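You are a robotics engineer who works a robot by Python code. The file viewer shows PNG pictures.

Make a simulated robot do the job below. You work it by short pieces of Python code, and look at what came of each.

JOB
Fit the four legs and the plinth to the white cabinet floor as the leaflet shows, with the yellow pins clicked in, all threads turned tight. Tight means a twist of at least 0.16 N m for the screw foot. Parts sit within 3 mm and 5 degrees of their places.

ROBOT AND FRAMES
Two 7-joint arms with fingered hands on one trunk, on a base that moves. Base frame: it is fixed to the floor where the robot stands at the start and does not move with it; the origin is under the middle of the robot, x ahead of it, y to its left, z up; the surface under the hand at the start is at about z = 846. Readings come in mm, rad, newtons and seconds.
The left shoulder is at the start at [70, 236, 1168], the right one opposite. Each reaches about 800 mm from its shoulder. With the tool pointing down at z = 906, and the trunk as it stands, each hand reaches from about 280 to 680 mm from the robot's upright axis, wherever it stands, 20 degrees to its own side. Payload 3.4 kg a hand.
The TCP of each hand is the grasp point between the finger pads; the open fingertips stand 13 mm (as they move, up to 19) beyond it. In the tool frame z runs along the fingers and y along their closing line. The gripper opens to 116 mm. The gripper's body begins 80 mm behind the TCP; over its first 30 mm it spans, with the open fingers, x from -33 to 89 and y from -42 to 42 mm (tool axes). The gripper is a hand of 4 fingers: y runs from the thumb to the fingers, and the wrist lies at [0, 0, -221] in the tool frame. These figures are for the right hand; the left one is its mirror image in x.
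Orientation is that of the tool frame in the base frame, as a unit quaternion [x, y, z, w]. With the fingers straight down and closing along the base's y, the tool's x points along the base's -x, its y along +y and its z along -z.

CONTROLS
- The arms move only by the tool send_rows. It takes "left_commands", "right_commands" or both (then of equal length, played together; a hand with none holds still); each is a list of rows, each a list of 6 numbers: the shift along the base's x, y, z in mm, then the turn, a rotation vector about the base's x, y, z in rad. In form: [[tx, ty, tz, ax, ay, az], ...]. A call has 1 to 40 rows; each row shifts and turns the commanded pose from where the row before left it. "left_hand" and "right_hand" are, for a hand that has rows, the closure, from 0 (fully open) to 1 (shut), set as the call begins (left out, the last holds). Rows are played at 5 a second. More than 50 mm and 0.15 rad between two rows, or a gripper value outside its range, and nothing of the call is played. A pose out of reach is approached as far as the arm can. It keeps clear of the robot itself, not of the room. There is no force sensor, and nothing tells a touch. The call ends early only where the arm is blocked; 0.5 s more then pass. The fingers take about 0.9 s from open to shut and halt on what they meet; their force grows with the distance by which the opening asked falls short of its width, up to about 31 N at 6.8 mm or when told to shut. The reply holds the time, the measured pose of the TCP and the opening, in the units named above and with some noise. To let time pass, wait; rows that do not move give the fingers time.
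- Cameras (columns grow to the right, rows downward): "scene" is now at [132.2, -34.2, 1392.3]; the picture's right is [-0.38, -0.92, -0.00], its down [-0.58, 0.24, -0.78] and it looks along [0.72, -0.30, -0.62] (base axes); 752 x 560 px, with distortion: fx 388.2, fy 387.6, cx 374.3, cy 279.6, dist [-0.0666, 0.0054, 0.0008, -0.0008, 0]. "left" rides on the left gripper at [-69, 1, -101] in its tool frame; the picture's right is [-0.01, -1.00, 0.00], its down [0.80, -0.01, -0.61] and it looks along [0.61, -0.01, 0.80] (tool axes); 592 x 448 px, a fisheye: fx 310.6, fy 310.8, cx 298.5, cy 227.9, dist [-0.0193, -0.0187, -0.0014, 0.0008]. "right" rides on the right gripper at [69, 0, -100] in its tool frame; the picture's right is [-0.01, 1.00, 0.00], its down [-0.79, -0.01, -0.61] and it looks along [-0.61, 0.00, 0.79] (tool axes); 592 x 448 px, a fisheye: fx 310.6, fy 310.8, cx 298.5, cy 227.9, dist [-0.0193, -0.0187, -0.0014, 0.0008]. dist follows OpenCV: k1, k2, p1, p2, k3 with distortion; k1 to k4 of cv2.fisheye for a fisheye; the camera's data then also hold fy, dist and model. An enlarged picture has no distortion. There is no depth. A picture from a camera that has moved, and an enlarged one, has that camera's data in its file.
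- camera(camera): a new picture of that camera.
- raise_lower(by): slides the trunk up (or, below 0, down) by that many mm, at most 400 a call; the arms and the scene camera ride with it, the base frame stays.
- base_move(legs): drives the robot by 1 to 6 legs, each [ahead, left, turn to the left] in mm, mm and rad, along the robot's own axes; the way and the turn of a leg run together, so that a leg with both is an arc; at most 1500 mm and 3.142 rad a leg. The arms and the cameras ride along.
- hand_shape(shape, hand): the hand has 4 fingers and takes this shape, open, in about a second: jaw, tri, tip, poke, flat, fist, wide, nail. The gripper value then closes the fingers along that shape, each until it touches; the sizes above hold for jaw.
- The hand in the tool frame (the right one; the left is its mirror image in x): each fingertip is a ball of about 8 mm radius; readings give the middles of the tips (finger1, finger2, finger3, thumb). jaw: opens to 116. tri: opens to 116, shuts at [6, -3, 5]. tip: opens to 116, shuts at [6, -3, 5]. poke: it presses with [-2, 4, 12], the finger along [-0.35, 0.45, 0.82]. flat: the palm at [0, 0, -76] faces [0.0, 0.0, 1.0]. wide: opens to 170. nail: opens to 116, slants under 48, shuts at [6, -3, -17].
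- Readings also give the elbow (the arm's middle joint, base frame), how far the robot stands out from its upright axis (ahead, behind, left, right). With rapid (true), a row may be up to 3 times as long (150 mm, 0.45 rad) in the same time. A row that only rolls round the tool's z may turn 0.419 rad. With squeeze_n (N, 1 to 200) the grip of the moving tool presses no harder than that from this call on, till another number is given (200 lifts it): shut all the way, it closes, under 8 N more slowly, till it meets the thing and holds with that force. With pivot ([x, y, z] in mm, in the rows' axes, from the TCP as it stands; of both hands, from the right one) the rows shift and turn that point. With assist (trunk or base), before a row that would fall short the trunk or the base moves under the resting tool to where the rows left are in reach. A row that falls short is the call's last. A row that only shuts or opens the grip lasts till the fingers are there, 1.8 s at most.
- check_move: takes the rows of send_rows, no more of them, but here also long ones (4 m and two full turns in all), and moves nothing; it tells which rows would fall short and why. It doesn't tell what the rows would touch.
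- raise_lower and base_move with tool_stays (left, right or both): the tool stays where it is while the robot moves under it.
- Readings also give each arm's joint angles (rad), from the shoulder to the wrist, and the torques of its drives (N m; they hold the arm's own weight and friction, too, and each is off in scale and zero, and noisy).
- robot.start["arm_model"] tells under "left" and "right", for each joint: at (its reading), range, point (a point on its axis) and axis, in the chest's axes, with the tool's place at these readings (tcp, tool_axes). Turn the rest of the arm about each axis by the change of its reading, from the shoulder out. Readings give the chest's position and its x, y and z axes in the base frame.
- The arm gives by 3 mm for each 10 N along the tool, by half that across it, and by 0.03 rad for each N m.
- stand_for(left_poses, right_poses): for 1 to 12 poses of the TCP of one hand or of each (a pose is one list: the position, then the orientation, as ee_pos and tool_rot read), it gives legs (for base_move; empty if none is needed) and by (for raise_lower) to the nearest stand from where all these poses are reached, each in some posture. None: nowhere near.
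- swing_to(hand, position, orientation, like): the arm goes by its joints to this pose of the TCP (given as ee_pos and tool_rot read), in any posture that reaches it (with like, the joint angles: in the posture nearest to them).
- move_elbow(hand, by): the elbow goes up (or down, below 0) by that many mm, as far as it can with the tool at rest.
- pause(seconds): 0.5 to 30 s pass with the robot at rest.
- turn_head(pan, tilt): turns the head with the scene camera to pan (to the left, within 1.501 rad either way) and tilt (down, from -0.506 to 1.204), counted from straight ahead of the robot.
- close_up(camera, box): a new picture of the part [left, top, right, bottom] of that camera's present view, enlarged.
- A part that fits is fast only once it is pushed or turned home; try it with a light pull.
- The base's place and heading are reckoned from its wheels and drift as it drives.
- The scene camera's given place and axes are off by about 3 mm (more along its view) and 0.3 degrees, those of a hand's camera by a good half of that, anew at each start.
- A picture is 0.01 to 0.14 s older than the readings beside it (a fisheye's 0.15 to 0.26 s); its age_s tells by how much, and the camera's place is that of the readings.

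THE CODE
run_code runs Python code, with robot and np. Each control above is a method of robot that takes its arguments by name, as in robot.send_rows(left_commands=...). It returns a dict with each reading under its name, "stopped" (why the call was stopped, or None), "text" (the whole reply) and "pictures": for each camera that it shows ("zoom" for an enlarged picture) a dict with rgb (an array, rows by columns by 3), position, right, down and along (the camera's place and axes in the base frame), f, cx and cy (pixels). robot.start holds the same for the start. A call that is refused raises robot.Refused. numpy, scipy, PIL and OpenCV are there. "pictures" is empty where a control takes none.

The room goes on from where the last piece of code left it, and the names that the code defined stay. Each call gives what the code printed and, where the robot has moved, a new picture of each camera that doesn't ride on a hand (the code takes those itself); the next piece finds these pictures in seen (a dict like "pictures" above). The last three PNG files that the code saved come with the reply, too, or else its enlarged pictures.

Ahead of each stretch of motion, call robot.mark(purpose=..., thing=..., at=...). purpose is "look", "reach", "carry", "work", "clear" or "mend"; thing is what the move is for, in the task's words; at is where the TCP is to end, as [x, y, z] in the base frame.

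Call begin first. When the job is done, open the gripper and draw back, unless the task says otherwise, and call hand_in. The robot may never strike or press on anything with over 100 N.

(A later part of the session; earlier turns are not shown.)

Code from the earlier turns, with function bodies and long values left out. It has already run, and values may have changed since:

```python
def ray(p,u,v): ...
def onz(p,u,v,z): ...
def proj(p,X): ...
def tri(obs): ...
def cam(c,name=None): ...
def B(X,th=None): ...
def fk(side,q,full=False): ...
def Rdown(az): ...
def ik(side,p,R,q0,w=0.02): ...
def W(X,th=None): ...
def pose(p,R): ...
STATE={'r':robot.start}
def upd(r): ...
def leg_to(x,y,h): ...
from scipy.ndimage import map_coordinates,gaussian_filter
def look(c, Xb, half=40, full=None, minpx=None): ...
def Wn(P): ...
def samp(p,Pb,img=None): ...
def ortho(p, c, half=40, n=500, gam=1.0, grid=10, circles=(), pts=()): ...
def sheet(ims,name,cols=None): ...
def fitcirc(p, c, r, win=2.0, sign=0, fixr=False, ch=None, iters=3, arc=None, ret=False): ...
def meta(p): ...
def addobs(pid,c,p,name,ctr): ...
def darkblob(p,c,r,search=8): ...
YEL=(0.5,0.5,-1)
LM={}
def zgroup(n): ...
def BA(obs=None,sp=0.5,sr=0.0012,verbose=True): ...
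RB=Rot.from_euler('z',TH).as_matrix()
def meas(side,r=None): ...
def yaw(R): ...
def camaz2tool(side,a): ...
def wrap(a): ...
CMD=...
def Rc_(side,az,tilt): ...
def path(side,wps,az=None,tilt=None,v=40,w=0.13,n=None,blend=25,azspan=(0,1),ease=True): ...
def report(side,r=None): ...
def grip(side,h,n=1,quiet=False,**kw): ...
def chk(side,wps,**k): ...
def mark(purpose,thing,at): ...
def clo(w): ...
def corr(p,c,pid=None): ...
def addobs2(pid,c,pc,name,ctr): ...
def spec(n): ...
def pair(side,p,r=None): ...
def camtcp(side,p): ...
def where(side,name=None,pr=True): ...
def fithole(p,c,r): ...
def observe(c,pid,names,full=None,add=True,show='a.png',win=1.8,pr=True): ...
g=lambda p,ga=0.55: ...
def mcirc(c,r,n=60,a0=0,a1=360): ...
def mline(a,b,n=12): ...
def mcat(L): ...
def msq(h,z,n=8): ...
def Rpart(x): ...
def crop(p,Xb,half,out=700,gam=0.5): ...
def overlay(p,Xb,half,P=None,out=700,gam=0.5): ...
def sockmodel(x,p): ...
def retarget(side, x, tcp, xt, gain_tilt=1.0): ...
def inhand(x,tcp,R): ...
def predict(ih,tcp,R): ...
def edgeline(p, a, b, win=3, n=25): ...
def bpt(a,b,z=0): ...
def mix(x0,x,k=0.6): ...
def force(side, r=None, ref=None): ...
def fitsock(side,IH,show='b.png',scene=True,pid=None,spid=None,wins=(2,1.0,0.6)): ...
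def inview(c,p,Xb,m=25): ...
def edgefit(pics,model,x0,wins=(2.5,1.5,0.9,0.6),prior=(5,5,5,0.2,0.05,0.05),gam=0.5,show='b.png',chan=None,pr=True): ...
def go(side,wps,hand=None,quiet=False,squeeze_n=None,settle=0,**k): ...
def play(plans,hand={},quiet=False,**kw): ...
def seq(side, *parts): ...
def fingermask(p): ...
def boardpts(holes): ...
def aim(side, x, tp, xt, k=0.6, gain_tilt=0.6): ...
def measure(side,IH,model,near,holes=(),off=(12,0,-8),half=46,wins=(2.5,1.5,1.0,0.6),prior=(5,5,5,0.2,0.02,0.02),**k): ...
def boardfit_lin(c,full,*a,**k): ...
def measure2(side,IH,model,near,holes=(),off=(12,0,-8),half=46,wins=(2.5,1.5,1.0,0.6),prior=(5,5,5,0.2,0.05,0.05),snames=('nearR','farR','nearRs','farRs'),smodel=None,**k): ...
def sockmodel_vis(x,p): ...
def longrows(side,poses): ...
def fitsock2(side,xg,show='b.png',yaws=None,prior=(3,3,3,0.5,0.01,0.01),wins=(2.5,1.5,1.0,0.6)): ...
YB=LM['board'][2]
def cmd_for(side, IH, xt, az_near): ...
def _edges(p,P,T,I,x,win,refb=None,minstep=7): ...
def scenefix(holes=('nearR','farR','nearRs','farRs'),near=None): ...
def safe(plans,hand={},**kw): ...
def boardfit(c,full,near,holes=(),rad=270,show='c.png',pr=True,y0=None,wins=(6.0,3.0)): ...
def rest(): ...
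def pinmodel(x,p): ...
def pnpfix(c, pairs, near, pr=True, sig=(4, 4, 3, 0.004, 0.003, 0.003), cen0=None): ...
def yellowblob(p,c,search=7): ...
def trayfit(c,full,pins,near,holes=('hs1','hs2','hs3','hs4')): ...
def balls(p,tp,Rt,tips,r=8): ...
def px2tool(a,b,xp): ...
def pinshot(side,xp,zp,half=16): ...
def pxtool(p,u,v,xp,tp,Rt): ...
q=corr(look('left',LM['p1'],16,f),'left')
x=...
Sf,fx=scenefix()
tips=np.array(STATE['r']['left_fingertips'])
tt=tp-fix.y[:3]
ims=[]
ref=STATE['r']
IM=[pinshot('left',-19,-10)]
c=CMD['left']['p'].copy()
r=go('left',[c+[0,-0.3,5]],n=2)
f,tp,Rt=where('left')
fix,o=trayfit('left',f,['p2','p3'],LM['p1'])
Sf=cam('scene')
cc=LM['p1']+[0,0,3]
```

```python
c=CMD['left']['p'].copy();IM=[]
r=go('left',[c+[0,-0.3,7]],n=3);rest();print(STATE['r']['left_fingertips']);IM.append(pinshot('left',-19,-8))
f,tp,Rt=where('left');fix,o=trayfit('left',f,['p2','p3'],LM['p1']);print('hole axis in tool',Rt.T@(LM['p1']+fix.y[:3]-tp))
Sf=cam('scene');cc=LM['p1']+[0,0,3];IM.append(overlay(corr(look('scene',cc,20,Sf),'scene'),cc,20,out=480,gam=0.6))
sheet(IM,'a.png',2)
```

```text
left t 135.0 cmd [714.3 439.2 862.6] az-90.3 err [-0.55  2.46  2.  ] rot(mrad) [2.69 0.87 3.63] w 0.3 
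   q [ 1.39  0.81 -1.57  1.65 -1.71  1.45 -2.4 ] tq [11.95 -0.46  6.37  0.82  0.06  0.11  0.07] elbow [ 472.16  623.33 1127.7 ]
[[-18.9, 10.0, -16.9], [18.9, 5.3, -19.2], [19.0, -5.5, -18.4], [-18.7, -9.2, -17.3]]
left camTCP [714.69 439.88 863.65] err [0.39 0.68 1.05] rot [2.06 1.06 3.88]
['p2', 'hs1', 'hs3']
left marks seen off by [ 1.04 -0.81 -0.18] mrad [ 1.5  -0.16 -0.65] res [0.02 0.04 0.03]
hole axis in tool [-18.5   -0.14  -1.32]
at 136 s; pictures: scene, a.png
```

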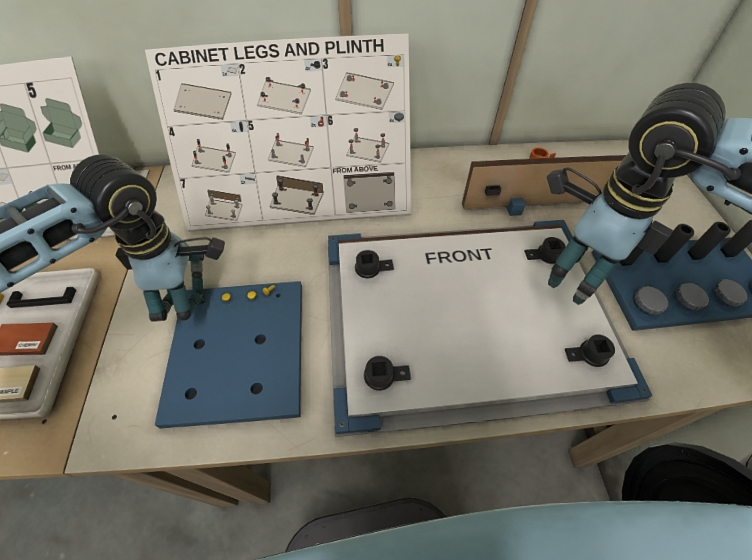

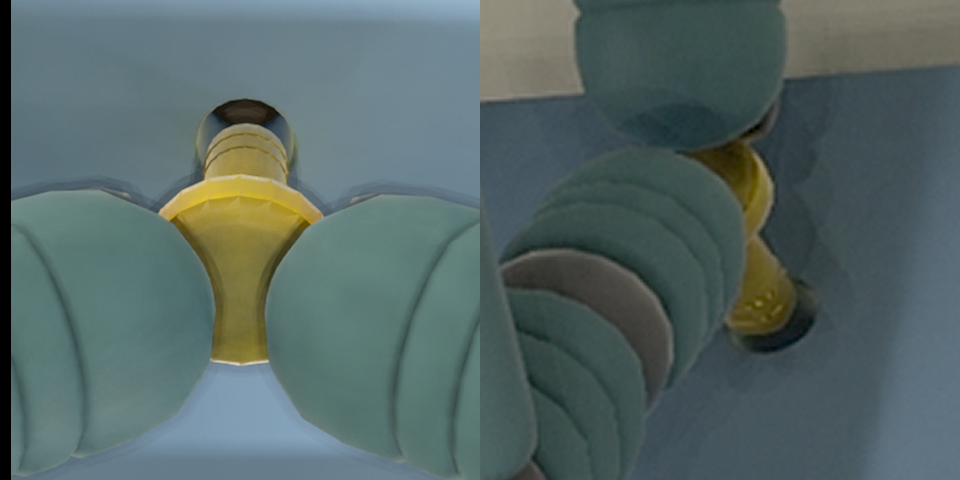

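```python
def pinfull(x,p):
    v=Rpart(x).T@(B(p['position'])-x[:3]);a=np.arctan2(v[1],v[0]);az=np.degrees(a);n=np.array([-np.sin(a),np.cos(a),0])*3.0
    P,T=mcat([mcirc((0,0,-0.8),6.45,40,az+95,az+265),mcirc((0,0,-3.6),6.45,36,az-80,az+80),mcirc((0,0,-17.6),3.0,20,az-75,az+75),mline(n+[0,0,-8],n+[0,0,-17],10),mline(-n+[0,0,-8],-n+[0,0,-17],10)])
    # keep points that have yellow on one side only
    R=Rpart(x);uv=proj(p,Wn(P@R.T+x[:3]));t=proj(p,Wn((P+0.1*T)@R.T+x[:3]))-uv;t/=np.linalg.norm(t,axis=1,keepdims=True);nr=np.stack([-t[:,1],t[:,0]],1)
    sc=p['f']/((W(x[:3])-p['position'])@p['along']);im=p['rgb'].astype(float);g=lambda q:np.stack([map_coordinates(im[...,c],[q[:,1],q[:,0]],order=1,mode='nearest') for c in range(3)],1)
    a_,b_=g(uv+nr*sc*1.1),g(uv-nr*sc*1.1);Y=lambda c:(c@np.array(YEL))>0.45*c.mean(1);G=lambda c:(c[:,1]-c[:,0]>6)&(c[:,1]>=c[:,2]-2)
    k=(Y(a_)^Y(b_))&~G(a_)&~G(b_);return P[k],T[k]
qh=fix(look('left',LM['p1']+[0,0,3],16,f));tt=tp-fix.y[:3]
x0=np.r_[tt+Rt@[-18.4,0,-12.6],0,0,0]
x=edgefit([qh],pinfull,x0,chan=YEL,gam=1,wins=(1.0,0.7,0.5),prior=(2,2,0.5,1e-3,0.1,0.1))
tipw=x[:3]+Rpart(x)@[0,0,-19.1];print('tip - hole',tipw-[*LM['p1'][:2],856])
xr=x.copy();xr[:3]+=fix.y[:3];IH=inhand(xr,tp,Rt);print(IH[0],'tip in tool',IH[0]+IH[1]@[0,0,-19.1])
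Sf,fx=scenefix();TAB={}
for n,yw in [('farL',-88),('nearL',-90),('farR',88),('nearR',88)]:
    q=fx(look('scene',LM[n]+[0,-12*np.sign(LM[n][1]),10],45,Sf))
    xs=edgefit([q],sockmodel_vis,[*LM[n][:2],887.8,np.radians(yw),0,0],prior=(3,3,0.02,0.5,0.001,0.001),gam=1,wins=(1.5,1,0.6),show=None)
    TAB[n]=xs[:3]+Rpart(xs)@[32,0,-20.2];print(n,'centre off',xs[:2]-LM[n][:2],'tab hole off',TAB[n]-LM[n+'s'])
```

```text
pose [713.68 422.86 876.29] yaw 0.00 tilt -2.32 1.36 deg med [0.04]
tip - hole [-0.26 -0.09  1.21]
[-17.8    0.03 -12.51] tip in tool [-18.61  -0.4    6.57]
scene board seen off by [ 0.25 -0.05 -0.38] mrad [-0.05 -0.45  1.7 ] n(u,v) 260 206 of 466 med mm 0.01 
pose [747.36 156.94 887.8 ] yaw -87.51 tilt -0.01 -0.00 deg med [0.15]
farL centre off [ 0.01 -0.1 ] tab hole off [ 1.54 -0.08  3.75]
pose [561.83 157.88 887.8 ] yaw -90.06 tilt -0.01 -0.00 deg med [0.19]
nearL centre off [-0.51  0.02] tab hole off [-0.4   0.01  3.75]
pose [ 746.36 -153.68  887.8 ] yaw 88.42 tilt 0.00 0.01 deg med [0.14]
farR centre off [ 0.38 -0.73] tab hole off [ 1.12 -0.74  3.75]
pose [ 561.14 -152.67  887.8 ] yaw 87.47 tilt -0.00 -0.01 deg med [0.14]
nearR centre off [ 0.16 -0.54] tab hole off [ 1.44 -0.57  3.74]
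at 136 s; pictures: b.png
```

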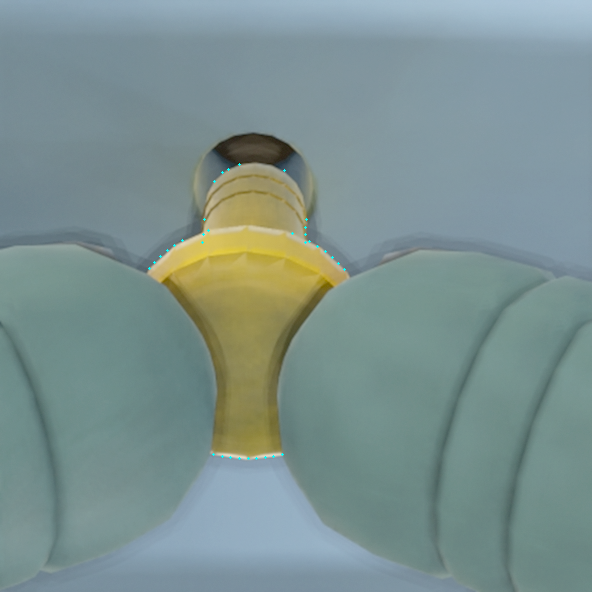

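```python
TIP={'left':IH[0]+IH[1]@[0,0,-19.1]};IHp=IH
c=CMD['left']['p'].copy();az=np.pi/2+YB;Rn=Rc_('left',az,np.zeros(3))
p=np.r_[LM['farLs'][:2]+[0.8,0],872.8]-Rn@TIP['left'];p[2]-=1.5;p[1]-=0.8
mark('carry','yellow pin',p-[0,0,15])
r=safe({'left':seq('left',([c+[0,0,50],[p[0],p[1],912],p],dict(az=az,blend=22,v=26,w=0.14,azspan=(0.07,0.9))))});rest()
print(STATE['r']['left_fingertips'])
def pinmeasure(side,IH,near,holes=(),y0=None,show='b.png'):
    f,tp,Rt=where(side);fix=boardfit(side,f,near,holes,y0=y0);x0=predict(IH,tp,Rt);x0[:3]-=fix.y[:3]
    q=fix(look(side,x0[:3]+[0,0,-11],17,f));x=edgefit([q],pinfull,x0,chan=YEL,gam=1,wins=(1.0,0.7,0.5),prior=(2,2,0.3,1e-3,0.1,0.1),show=None)
    xr=x.copy();xr[:3]+=fix.y[:3];ih=inhand(xr,tp,Rt);tip=x[:3]+Rpart(x)@[0,0,-19.1]
    print('in hand',ih[0],'tip in tool',ih[0]+ih[1]@[0,0,-19.1],'tip - board hole',tip-near)
    P=np.r_[pinfull(x,q)[0]@Rpart(x).T+x[:3],mcirc([near[0],near[1],867.5],3.6,24)[0]]
    sheet([overlay(q,x0[:3]+[0,0,-13],17,P,out=700,gam=0.6)],show);STATE['q']=q
    return x,tip,ih
x,tip,ih=pinmeasure('left',IHp,LM['farLs'])
```

```text
left t 142.5 cmd [747.52 105.63 877.87] az89.7 err [0.63 0.93 3.23] rot(mrad) [-1.78  0.91 -0.84] w 0.4 
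   q [ 1.39 -0.34 -1.49  0.7  -1.79  1.52  0.93] tq [12.6  -1.89  3.69  1.4  -0.06  0.24  0.09] elbow [ 540.13  336.85 1123.6 ]
[[-18.9, 10.0, -16.9], [18.9, 5.3, -19.2], [19.0, -5.5, -18.4], [-18.7, -9.2, -17.3]]
left camTCP [745.13 104.67 881.2 ] err [-2.4  -0.96  3.33] rot [-1.25  0.3   1.2 ]
left board seen off by [-0.97  0.    0.22] mrad [ 0.06 -0.15  0.38] n(u,v) 69 0 of 69 med mm 0.01 WEAK
pose [746.75 122.57 893.42] yaw 179.85 tilt 1.65 3.50 deg med [0.03]
in hand [-17.9   -0.6  -12.46] tip in tool [-18.47   0.56   6.6 ] tip - board hole [-1.61 -1.92 10.51]
at 143 s; pictures: scene, c.png, b.png
```

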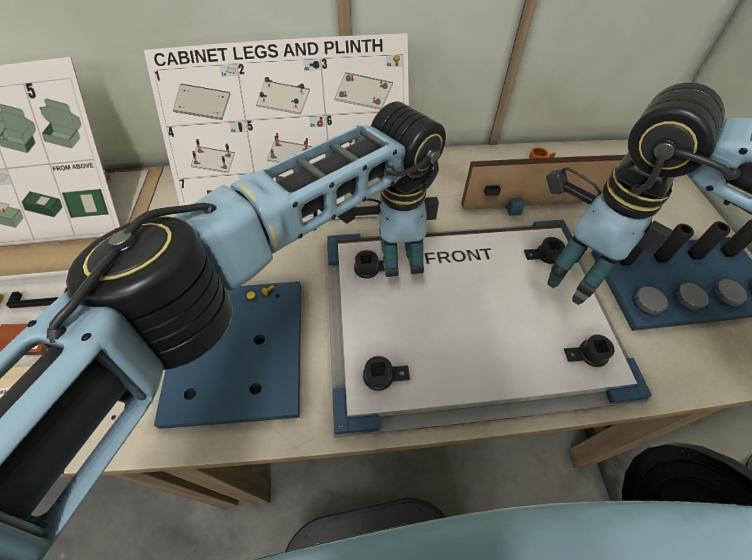

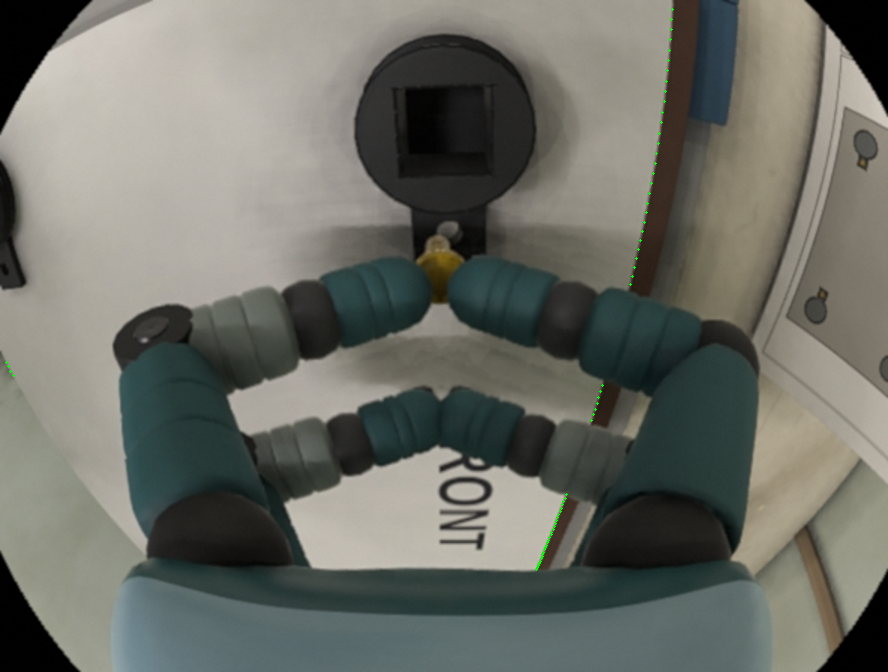

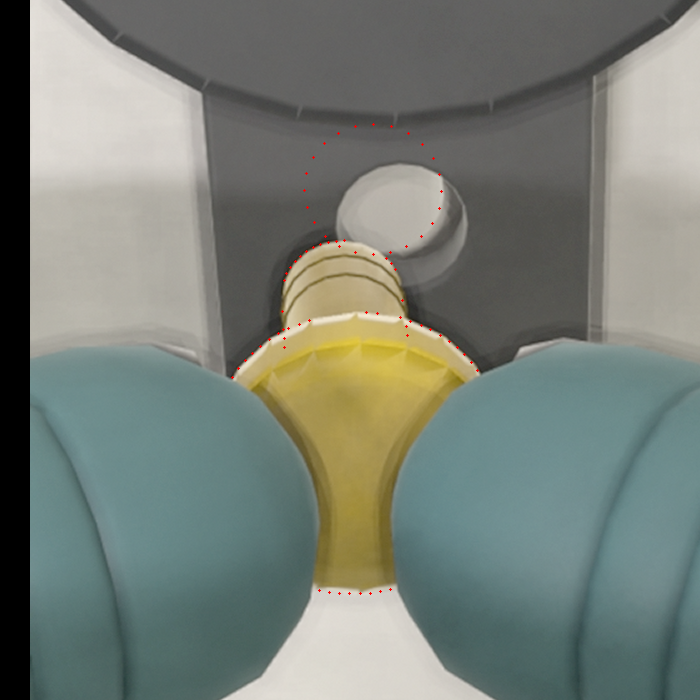

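```python
def sockmodel_nofinger(x,p):
    P,T=sockmodel(x,p);c=samp(p,P@Rpart(x).T+x[:3],gaussian_filter(p['rgb'].astype(float),(4,4,0)));k=(c[:,1]-c[:,0]<4)&(c[:,0]-c[:,2]<0.22*c.mean(1)+4)
    o=Rpart(x).T@(B(p['position'])-x[:3]);low=P[:,2]<-5;t=(0-P[:,2])/(o[2]-P[:,2]);Q=P+(o-P)*t[:,None];k&=~(low&(np.hypot(Q[:,0],Q[:,1])<19.5))
    return P[k],T[k]
SY={'farL':-87.5,'nearL':-90,'farR':88.4,'nearR':87.5}
def pinmeasure(side,IH,n,show='b.png',pin=True):
    f,tp,Rt=where(side);sg=np.sign(LM[n][1])
    q=corr(look(side,LM[n]+[0,-12*sg,14],42,f),side)
    best=None
    for du,dv in [(0,0),(0,-3),(0,3),(3,0),(-3,0)]:
        xs=edgefit([q],sockmodel_nofinger,[LM[n][0]+du,LM[n][1]+dv,887.8,np.radians(SY[n]),0,0],prior=(5,5,2,0.1,0.002,0.002),gam=0.7,wins=(3,1.8,1,0.6),show=None,pr=False)
        g=gaussian_filter(255*(q['rgb'].mean(2)/255)**0.7,1.2);sc=samp(q,sockmodel_nofinger(xs,q)[0]@Rpart(xs).T+xs[:3],np.clip(np.hypot(*np.gradient(g)),0,5)).mean()
        if best is None or sc>best[0]: best=(sc,xs)
    xs=best[1];hole=xs[:3]+Rpart(xs)@[32,0,-20.2];print('socket seen off',xs[:3]-[*LM[n][:2],887.8],'yaw %.1f'%np.degrees(xs[3]))
    x0=predict(IH,tp,Rt);q2=corr(look(side,x0[:3]+[0,0,-11],17,f),side)
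    x=edgefit([q2],pinfull,x0,chan=YEL,gam=1,wins=(1.0,0.7,0.5),prior=(2,2,0.3,1e-3,0.1,0.1),show=None) if pin else x0
    ih=inhand(x,tp,Rt);tip=x[:3]+Rpart(x)@[0,0,-19.1];bh=xs[:3]+np.r_[32*np.cos(YB-sg*np.pi/2),32*np.sin(YB-sg*np.pi/2),-24]
    print('in hand',ih[0],'tip in tool',ih[0]+ih[1]@[0,0,-19.1],'\n tip - tab hole',tip-hole,' tip - board hole',tip-bh)
    P=np.r_[pinfull(x,q2)[0]@Rpart(x).T+x[:3],mcirc(hole,3.6,24)[0]]
    sheet([overlay(q,xs[:3]+[0,-12*sg,-10],36,sockmodel_nofinger(xs,q)[0]@Rpart(xs).T+xs[:3],out=600,gam=0.6),overlay(q2,x0[:3]+[0,0,-13],17,P,out=600,gam=0.6)],show)
    return tip-hole,tip-bh,ih
dh,db,ih=pinmeasure('left',IHp,'farL')
```

```text
left camTCP [745.17 104.7  881.2 ] err [-2.35 -0.93  3.33] rot [-1.26  0.31  1.17]
socket seen off [-0.9  -1.55  1.63] yaw -87.9
pose [745.8  122.58 893.64] yaw 179.84 tilt 1.64 3.47 deg med [0.03]
in hand [-17.86  -0.57 -12.46] tip in tool [-18.43   0.58   6.6 ] 
 tip - tab hole [-2.99 -0.4   5.36]  tip - board hole [-1.66 -0.37  9.15]
at 143 s; pictures: b.png
```

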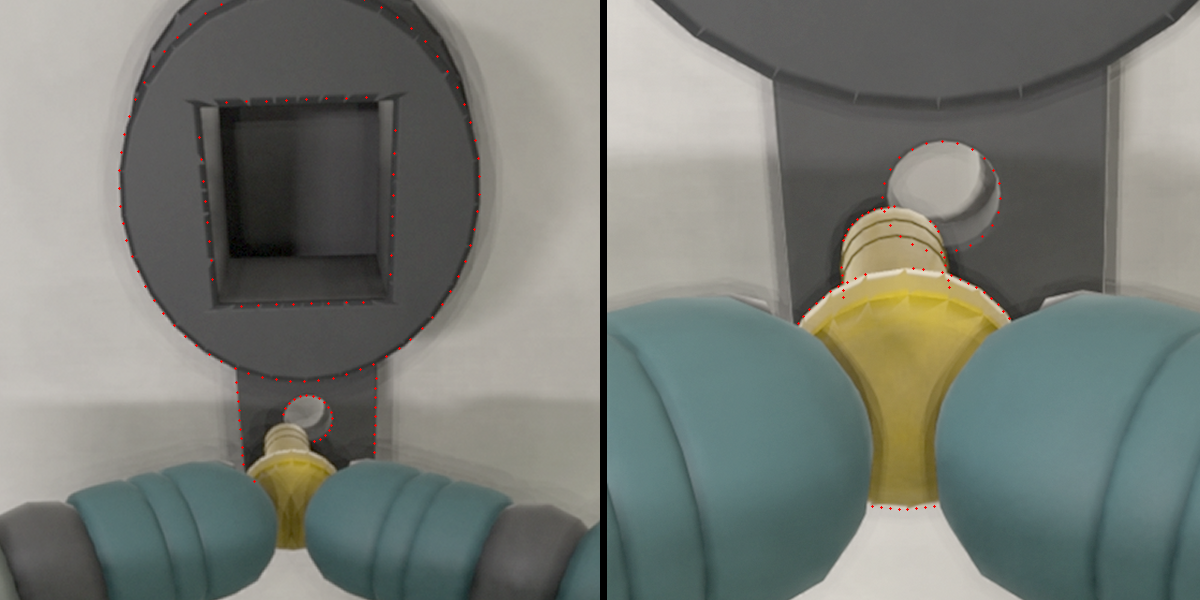

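```python
def tipmove(side,tip_tool,d,dtilt=(0,0,0)):
    c=CMD[side];R0=Rc_(side,c['az'],c['tilt']);tl=c['tilt']+np.array(dtilt,float);R1=Rc_(side,c['az'],tl)
    return c['p']+np.array(d,float)+R0@tip_tool-R1@tip_tool,tl
IHp=ih;tt=ih[0]+ih[1]@[0,0,-19.1]
p,tl=tipmove('left',tt,[2.0,0.0,-3.8],np.radians([-1.0,-2.8,0]))
r=safe({'left':path('left',[p],tilt=tl,n=3)});rest()
dh,db,ih=pinmeasure('left',IHp,'farL')
```

```text
left t 143.9 cmd [749.19 105.75 874.41] az89.7 err [-0.07  2.88  2.29] rot(mrad) [2.72 2.48 1.89] w 0.4 
   q [ 1.38 -0.28 -1.51  0.81 -1.81  1.48  0.98] tq [11.85 -1.65  4.41  1.52  0.    0.13  0.11] elbow [ 544.05  348.77 1115.4 ]
left camTCP [747.96 106.64 877.65] err [-1.24  0.89  3.24] rot [ 2.06  4.29 -0.99]
socket seen off [ 0.73 -0.31  2.36] yaw -87.9
pose [748.05 124.64 889.79] yaw 179.74 tilt 0.68 0.91 deg med [0.02]
in hand [-17.81  -0.54 -12.4 ] tip in tool [-18.33   0.61   6.66] 
 tip - tab hole [-1.49  0.1   0.74]  tip - board hole [-0.19  0.13  4.54]
at 144 s; pictures: scene, b.png
```

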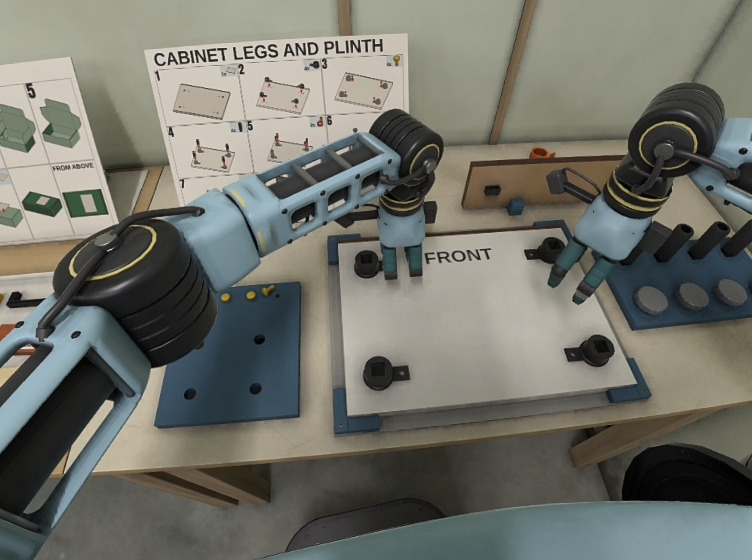

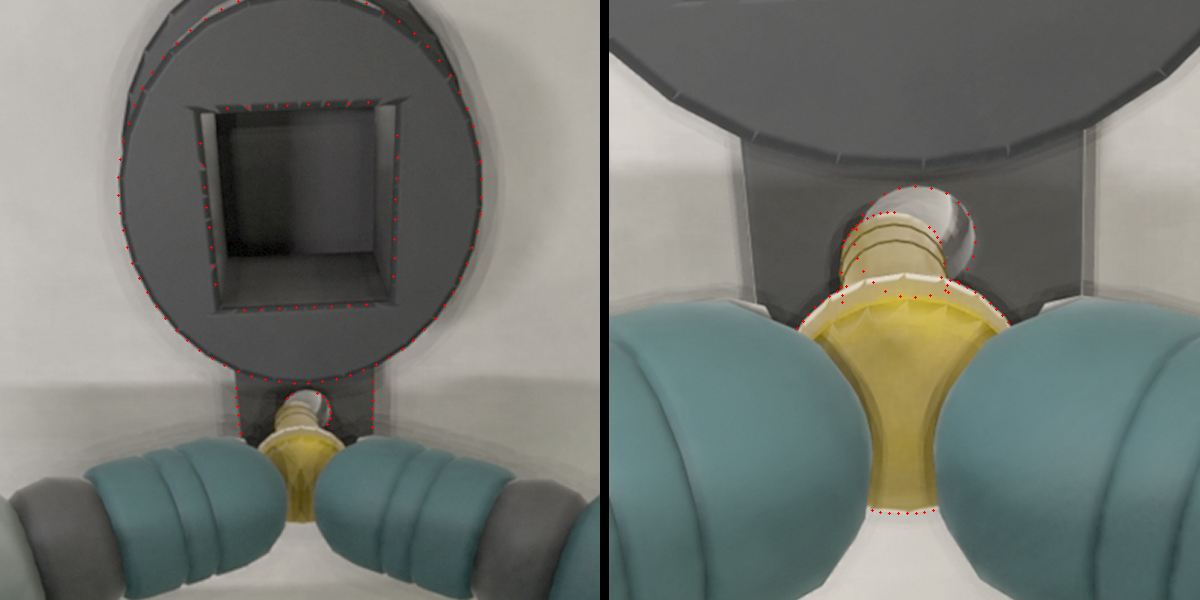

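```python
ref=STATE['r'];c=CMD['left']['p'].copy();IHp=ih
r=play({'left':seq('left',([c+[0.9,0,-1.0]],dict(n=1)),([c+[0.9,0,-4.0]],dict(n=2,ease=False)),([c+[0.3,0,-8.0]],dict(n=2,ease=False)))});rest();print('F',force('left',None,ref),STATE['r']['left_fingertips'])
dh,db,ih=pinmeasure('left',IHp,'farL')
```

```text
left t 145.7 cmd [749.49 105.75 866.41] az89.7 err [-0.77  3.09  4.19] rot(mrad) [ 5.48  3.35 -0.73] w 1.2 
   q [ 1.36 -0.28 -1.52  0.8  -1.82  1.47  0.98] tq [ 9.64 -2.17  2.97  0.44 -0.06  0.06  0.05] elbow [ 547.06  352.95 1116.9 ]
F [-0.04  0.18  6.37] [[-18.9, 10.0, -16.9], [18.9, 5.3, -19.2], [19.0, -5.5, -18.4], [-18.7, -9.2, -17.3]]
left camTCP [747.4  108.14 870.65] err [-2.1   2.39  4.25] rot [ 4.74  5.31 -0.41]
socket seen off [ 0.07 -0.06  1.53] yaw -89.3
pose [747.23 125.82 882.85] yaw 179.77 tilt 2.14 0.15 deg med [0.07]
in hand [-17.53  -0.29 -12.42] tip in tool [-18.48   0.6    6.64] 
 tip - tab hole [-0.61  1.55 -5.36]  tip - board hole [-0.09  1.55 -1.56]
at 146 s; pictures: scene, b.png
```

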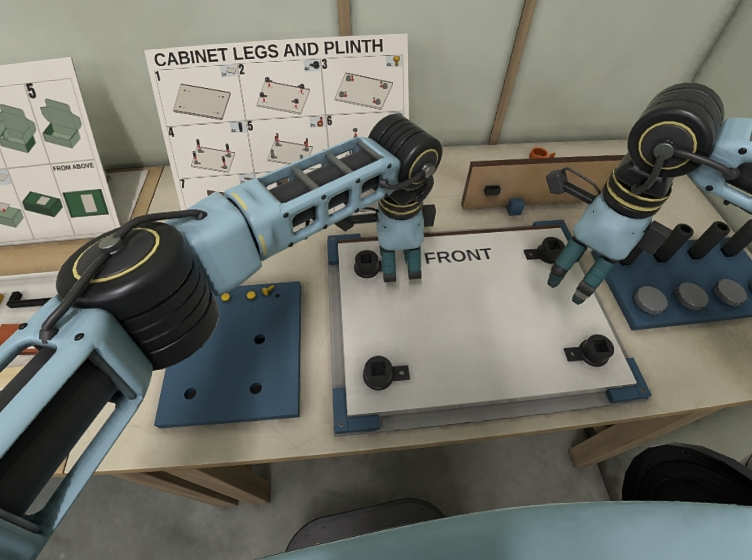

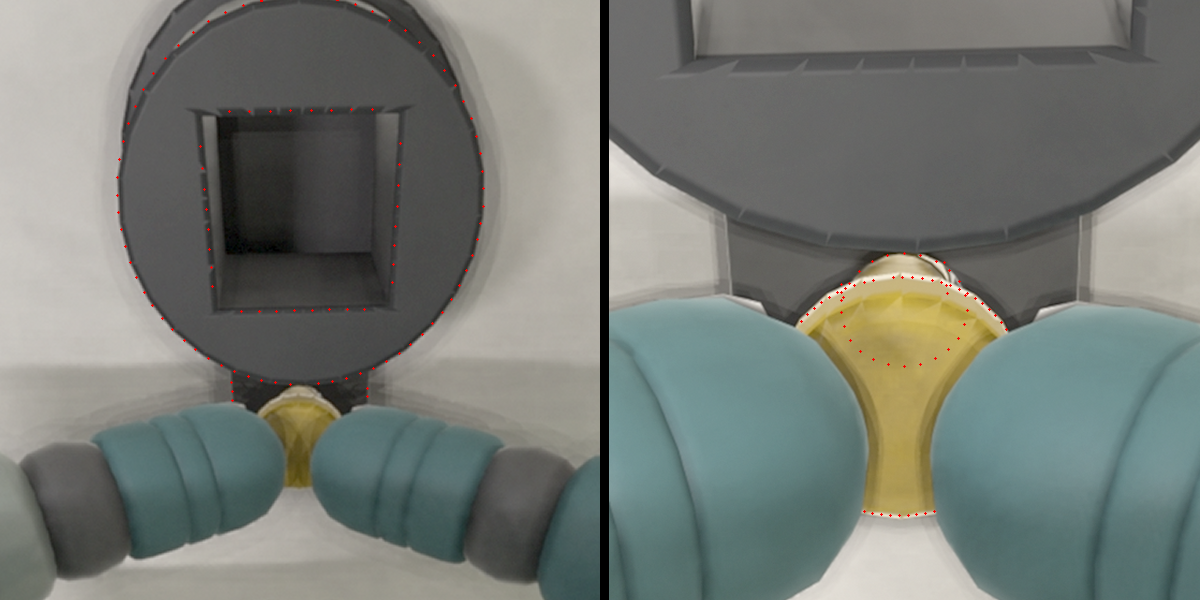

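```python
c=CMD['left']['p'].copy()
r=play({'left':seq('left',([c+[0.2,-1.3,0.3]],dict(n=1)),([c+[0.2,-1.3,-3.0]],dict(n=2,ease=False)))});rest();print('F',force('left',None,ref),STATE['r']['left_fingertips'])
dh,db,ih=pinmeasure('left',IHp,'farL',pin=False)
```

```text
left t 147.2 cmd [749.69 104.45 863.41] az89.7 err [-1.09  3.19  4.19] rot(mrad) [ 2.8   2.48 -0.79] w 0.9 
   q [ 1.36 -0.3  -1.52  0.78 -1.82  1.47  0.97] tq [10.17 -2.73  3.54  0.93 -0.14 -0.25  0.05] elbow [ 542.17  343.55 1115.9 ]
F [-1.29  1.22  4.67] [[-18.9, 10.0, -16.9], [18.9, 5.3, -19.2], [19.0, -5.5, -18.4], [-18.7, -9.2, -17.3]]
left camTCP [747.04 104.75 868.06] err [-2.65  0.3   4.65] rot [4.63 4.81 0.16]
socket seen off [-0.54 -1.47  2.25] yaw -89.3
in hand [-17.81  -0.55 -12.4 ] tip in tool [-18.32   0.61   6.66] 
 tip - tab hole [-0.41 -0.58 -8.7 ]  tip - board hole [ 0.14 -0.58 -4.9 ]
at 148 s; pictures: scene, b.png
```

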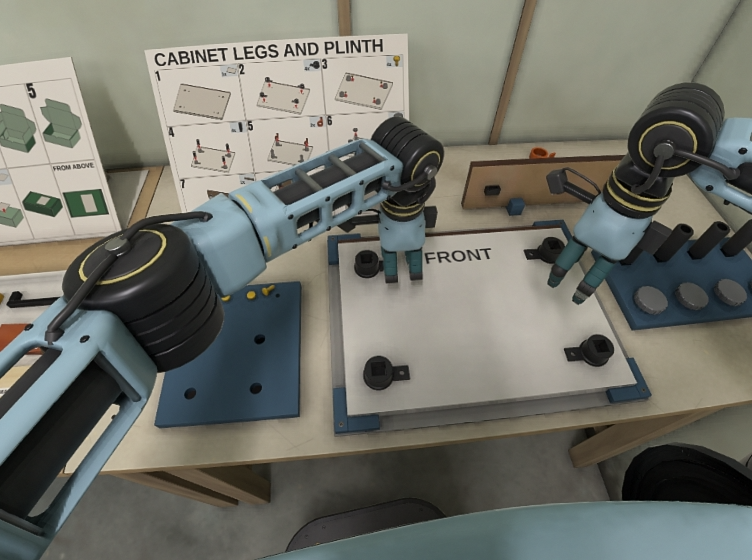

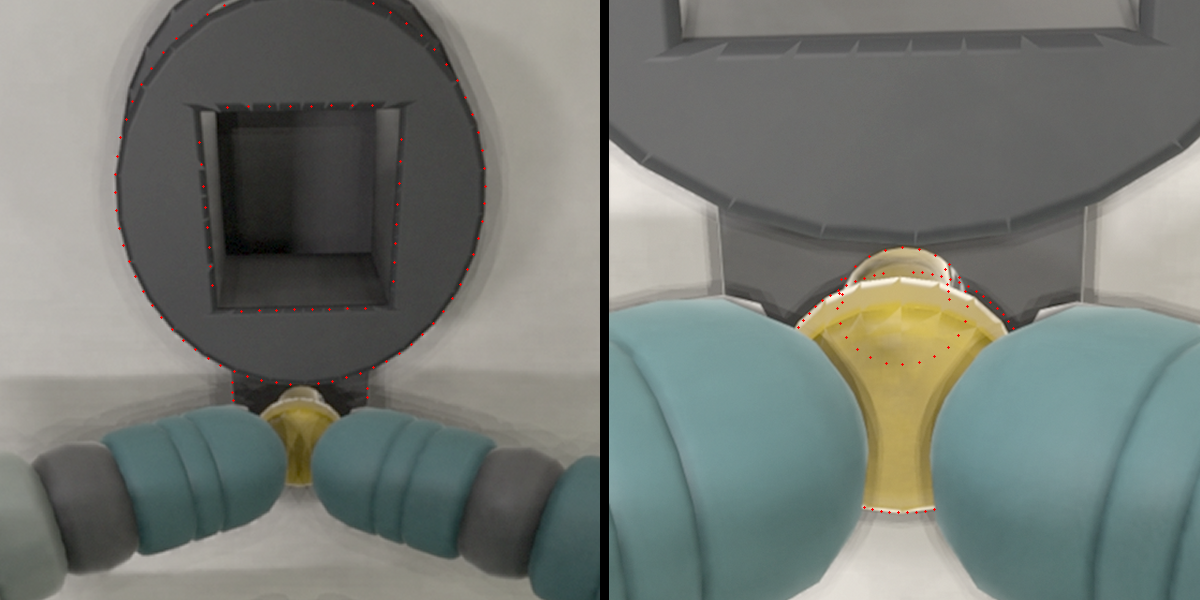

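```python
mark('work','yellow pin',[749.7,104.9,858])
c=CMD['left']['p'].copy()
r=go('left',[c+[0,0.3,-10.5]],v=3,quiet=True);rest();report('left');print('F',force('left',None,ref),STATE['r']['left_fingertips'])
dh,db,ih=pinmeasure('left',IHp,'farL',pin=False)
```

```text
left t 149.6 cmd [749.69 104.75 852.91] az89.7 err [-0.2   3.54  6.39] rot(mrad) [ 8.17  4.22 -0.67] w 2.5 
   q [ 1.35 -0.31 -1.53  0.75 -1.83  1.45  0.96] tq [ 7.41 -1.8   2.02  0.62  0.24 -0.16  0.12] elbow [ 543.19  344.18 1114.4 ]
F [-0.11  1.42 12.53] [[-19.3, 10.4, -17.8], [18.9, 5.3, -19.2], [19.0, -5.5, -18.4], [-19.6, -9.7, -18.1]]
left camTCP [747.89 106.03 860.67] err [-1.8   1.28  7.76] rot [ 8.46  4.83 -0.11]
socket seen off [ 0.21 -1.16  1.86] yaw -88.7
in hand [-17.81  -0.54 -12.4 ] tip in tool [-18.33   0.61   6.66] 
 tip - tab hole [ -0.6    0.41 -15.63]  tip - board hole [  0.25   0.42 -11.83]
at 150 s; pictures: scene, b.png
```

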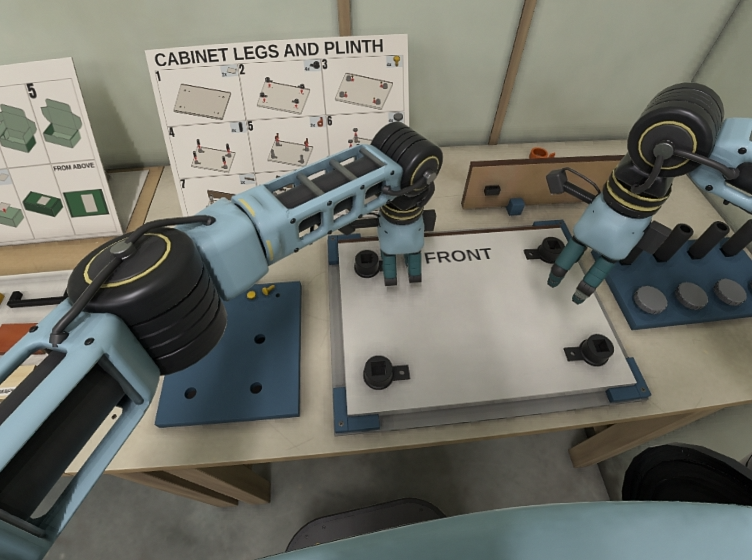

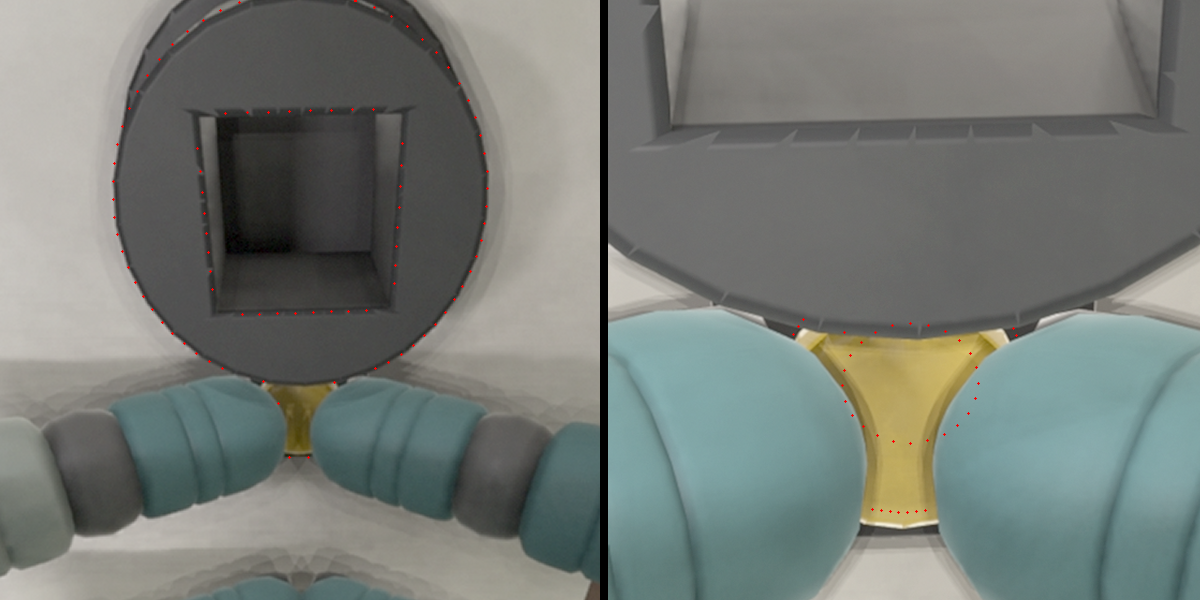

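```python
c=CMD['left']['p'].copy()
r=go('left',[c+[0,0,-4]],n=2);print('F',force('left',None,ref),r['left_fingertips'])
IM=[pinshot('left',-19,-10)]
r=go('left',[c+[0,0,9.0]],n=3);rest();print('F',force('left',None,ref),STATE['r']['left_fingertips'])
dh,db,ih=pinmeasure('left',IHp,'farL',pin=False)
IM.append(pinshot('left',-19,-10));sheet(IM,'a.png')
```

```text
left t 150.3 cmd [749.69 104.75 848.91] az89.7 err [-0.89  2.28 10.19] rot(mrad) [ 7.26  2.44 -0.68] w 2.4 
   q [ 1.35 -0.32 -1.53  0.74 -1.83  1.45  0.95] tq [ 3.61 -2.75  0.58  0.86  0.69 -0.37  0.15] elbow [ 540.58  341.15 1113.1 ]
F [ 0.67  3.57 20.92] [[-19.4, 10.1, -19.3], [18.9, 5.3, -19.2], [19.0, -5.5, -18.4], [-19.6, -9.7, -18.1]]
left t 151.2 cmd [749.69 104.75 861.91] az89.7 err [0.97 2.28 0.09] rot(mrad) [ 1.01  3.38 -0.84] w 0.1 
   q [ 1.35 -0.3  -1.53  0.78 -1.82  1.46  0.97] tq [14.53 -3.71  6.32  2.37  0.18 -0.38  0.09] elbow [ 543.34  346.01 1115.9 ]
F [ 0.45  2.17 -4.12] [[-18.8, 10.1, -17.6], [18.9, 5.3, -19.2], [19.0, -5.5, -18.4], [-18.2, -9.7, -17.0]]
left camTCP [747.46 105.83 862.06] err [-2.24  1.08  0.15] rot [-2.73  7.   -0.03]
socket seen off [-0.78 -1.01  1.76] yaw -89.7
in hand [-17.81  -0.54 -12.4 ] tip in tool [-18.33   0.61   6.66] 
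 tip - tab hole [  0.47  -0.02 -14.34]  tip - board hole [  0.79  -0.02 -10.54]
at 152 s; pictures: scene, b.png, a.png
```

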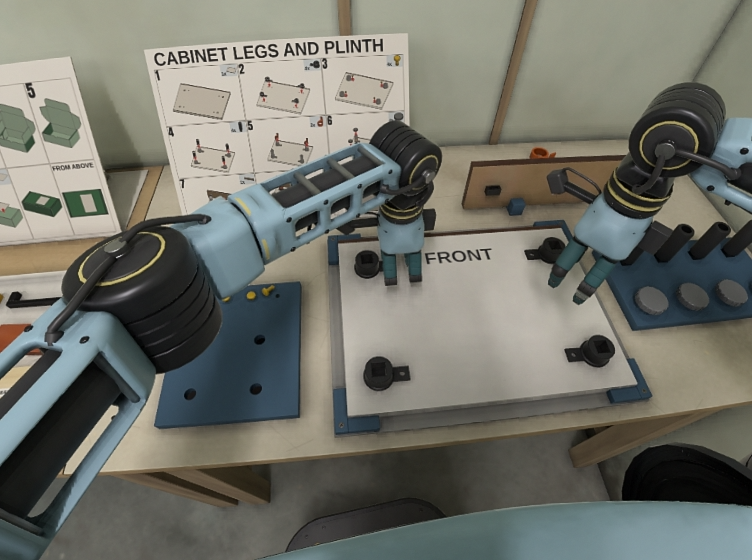

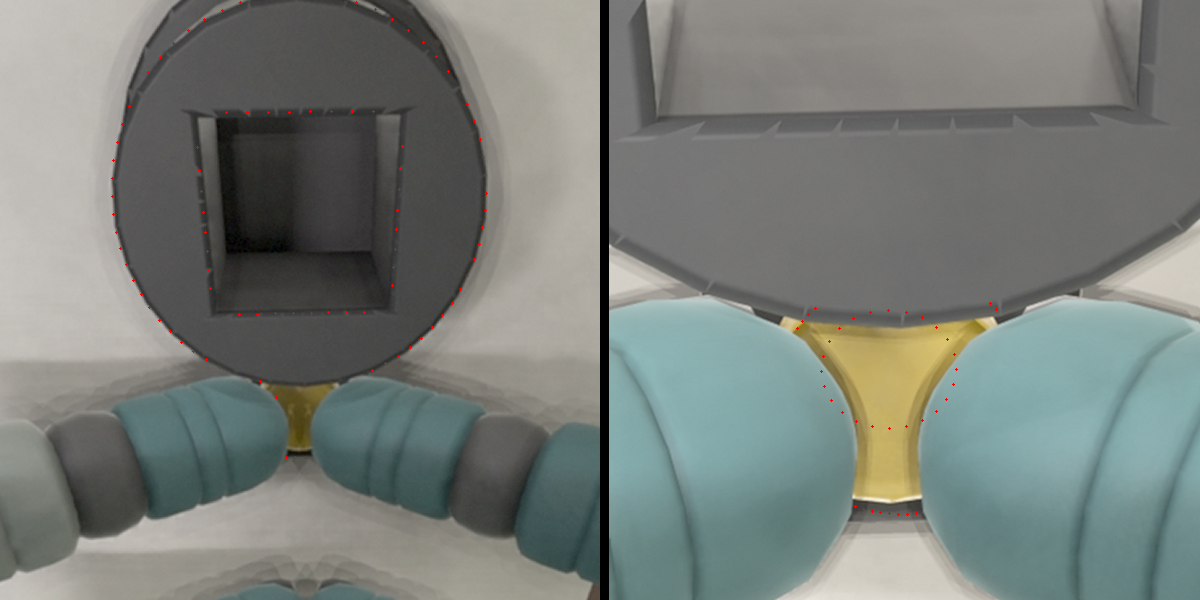

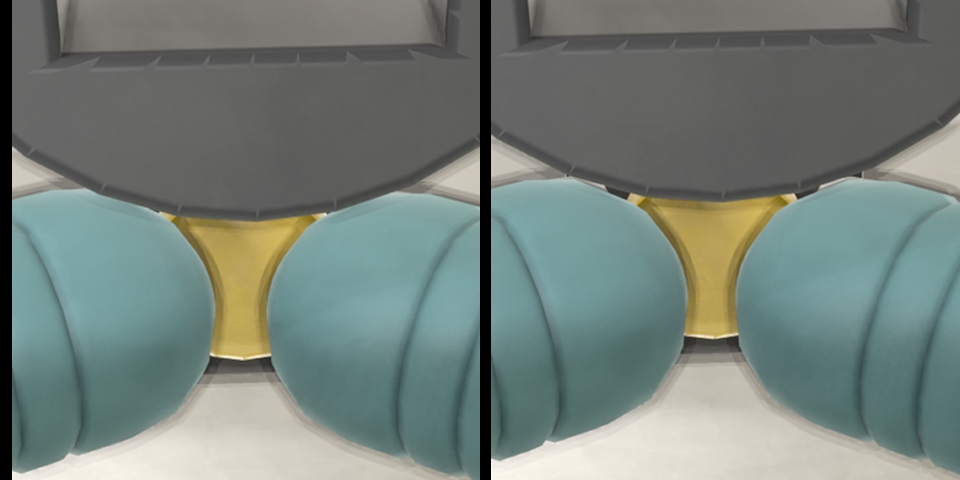

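```python
c=CMD['left']['p'].copy()
r=go('left',[c+[0,0,2.5]],n=1);print('F',force('left',None,ref),r['left_fingertips']);IM=[pinshot('left',-19,-10)]
mark('clear','yellow pin',c+[0,-10,40])
r=play({'left':seq('left',([c+[0,0,2.5]],dict(n=1)),([c+[0,0,14],c+[-6,2,36]],dict(v=14,tilt=[0,0,0])))},{'left':clo(22)});rest()
def pinseat(n,side=None,show='a.png'):
    Sf,fx=scenefix();c=np.r_[LM[n+'s'][:2],871.3];ps=[fx(look('scene',c,14,Sf))]
    x=edgefit(ps,pinmodel,[*c,0,0,0],chan=YEL,gam=1,prior=(0.01,0.01,5,1e-4,1e-4,1e-4),wins=(2,1,0.6),show=None)
    sheet([overlay(ps[0],c,16,pinmodel(x,ps[0])[0]+x[:3],out=600,gam=0.6)],show);return x
x=pinseat('farL');cam('left','l.png');sheet(IM,'b.png')
```

```text
left t 152.6 cmd [749.69 104.75 864.41] az89.7 err [-0.47  0.86  1.49] rot(mrad) [ 1.92  5.16 -0.84] w 0.1 
   q [ 1.36 -0.3  -1.52  0.78 -1.82  1.46  0.97] tq [11.7  -2.91  4.11  1.12 -0.1   0.11  0.01] elbow [ 543.1   344.98 1115.3 ]
F [ 0.2  -0.09  1.54] [[-18.6, 6.1, -18.8], [19.6, 5.0, -18.9], [19.0, -5.5, -18.4], [-18.9, -4.9, -19.0]]
left t 154.7 cmd [743.69 106.75 897.91] az89.7 err [-2.18  1.77  1.99] rot(mrad) [-1.78  0.91 -0.84] w 22.4 
   q [ 1.42 -0.3  -1.48  0.79 -1.77  1.56  0.97] tq [12.72 -2.13  4.43  0.88  0.02  0.16  0.06] elbow [ 545.66  346.73 1130.7 ]
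scene board seen off by [ 0.28 -0.1  -0.35] mrad [ 0.05 -0.59  1.81] n(u,v) 235 205 of 440 med mm 0.01 
pose [747.2  125.04 872.43] yaw -0.00 tilt -0.00 0.00 deg med [0.12]
at 155 s; pictures: scene, a.png, l.png, b.png
```

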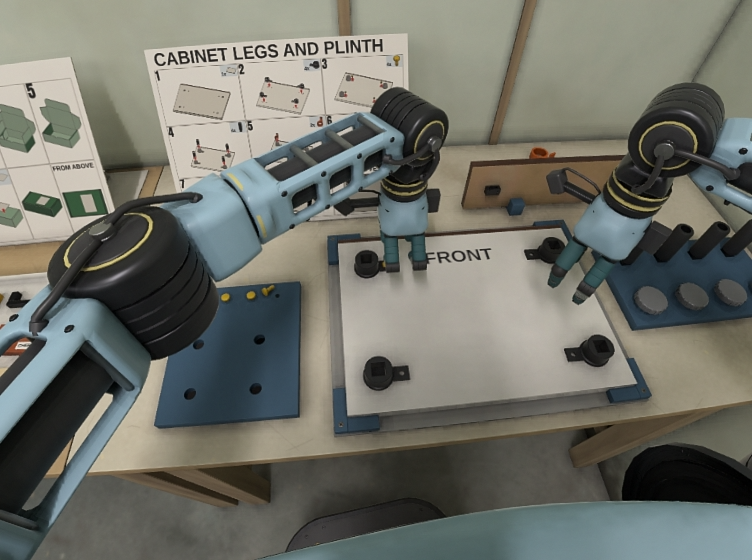

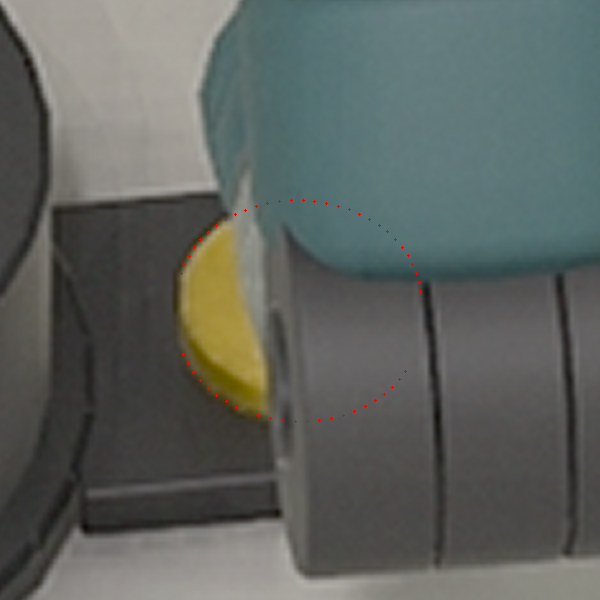

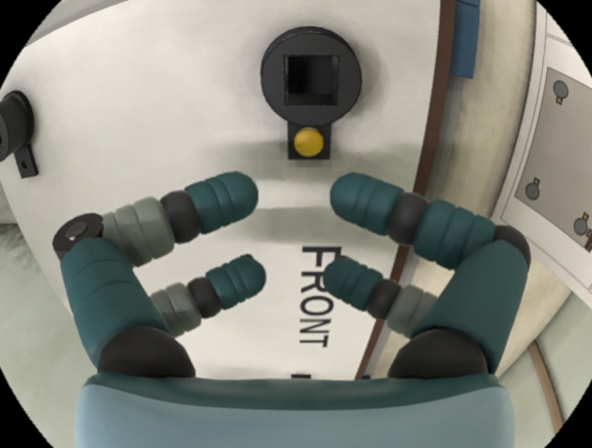

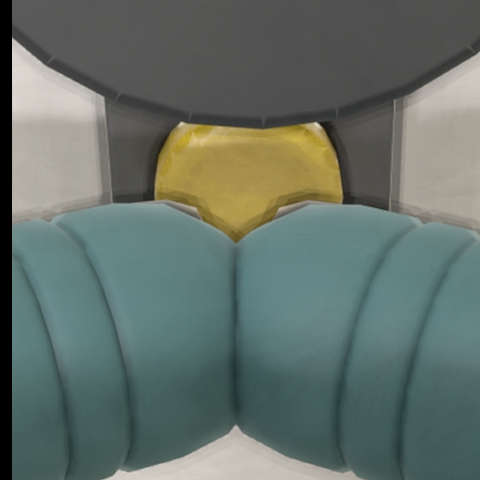

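```python
def pinmodel_vis(x,p):
    P,T=pinmodel(x,p);c=samp(p,P*[0.82,0.82,1]+[0,0,0]+x[:3],gaussian_filter(p['rgb'].astype(float),(1.5,1.5,0)));k=(c@np.array(YEL))>0.35*c.mean(1);return P[k],T[k]
f,tp,Rt=where('left');fix=boardfit('left',f,LM['farLs'],show='c.png');Sf,fx=scenefix()
c=np.r_[LM['farLs'][:2],872];qh=fix(look('left',c,14,f));qs=fx(look('scene',c,14,Sf))
x=edgefit([qh,qs],pinmodel_vis,[*c,0,0,0],chan=YEL,gam=1,prior=(3,3,3,1e-4,1e-4,1e-4),wins=(2,1,0.6),show='b.png')
print(LM['farLs'])
for z in (867.9,):
    print('tab edges, hand',edgeline(qh,c+[9.75,4,z-872],c+[9.75,-8,z-872],1.5),edgeline(qh,c+[-9.75,4,z-872],c+[-9.75,-8,z-872],1.5))
    print('tab far edge, scene',edgeline(qs,c+[9.75,10,z-872],c+[9.75,5,z-872],1.5))
```

```text
left camTCP [741.29 106.9  901.86] err [-2.4   0.15  3.96] rot [-1.76  0.2   1.3 ]
left board seen off by [ 0.41 -0.79  0.93] mrad [ 0.54 -0.71  1.1 ] n(u,v) 105 6 of 112 med mm 0.01 
scene board seen off by [ 0.27 -0.11 -0.33] mrad [ 0.05 -0.39  1.76] n(u,v) 235 200 of 435 med mm 0.01 
pose [747.5  124.75 872.04] yaw 0.00 tilt -0.00 -0.00 deg med [0.03, 0.03]
[747.2  125.04 863.85]
tab edges, hand (np.float64(0.7944833440914597), np.float64(0.04910997921570503)) (np.float64(0.4078795197823943), np.float64(0.07097076430366948))
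tab far edge, scene (np.float64(0.7023055869026072), np.float64(0.07990045033133251))
at 155 s; pictures: c.png, b.png
```

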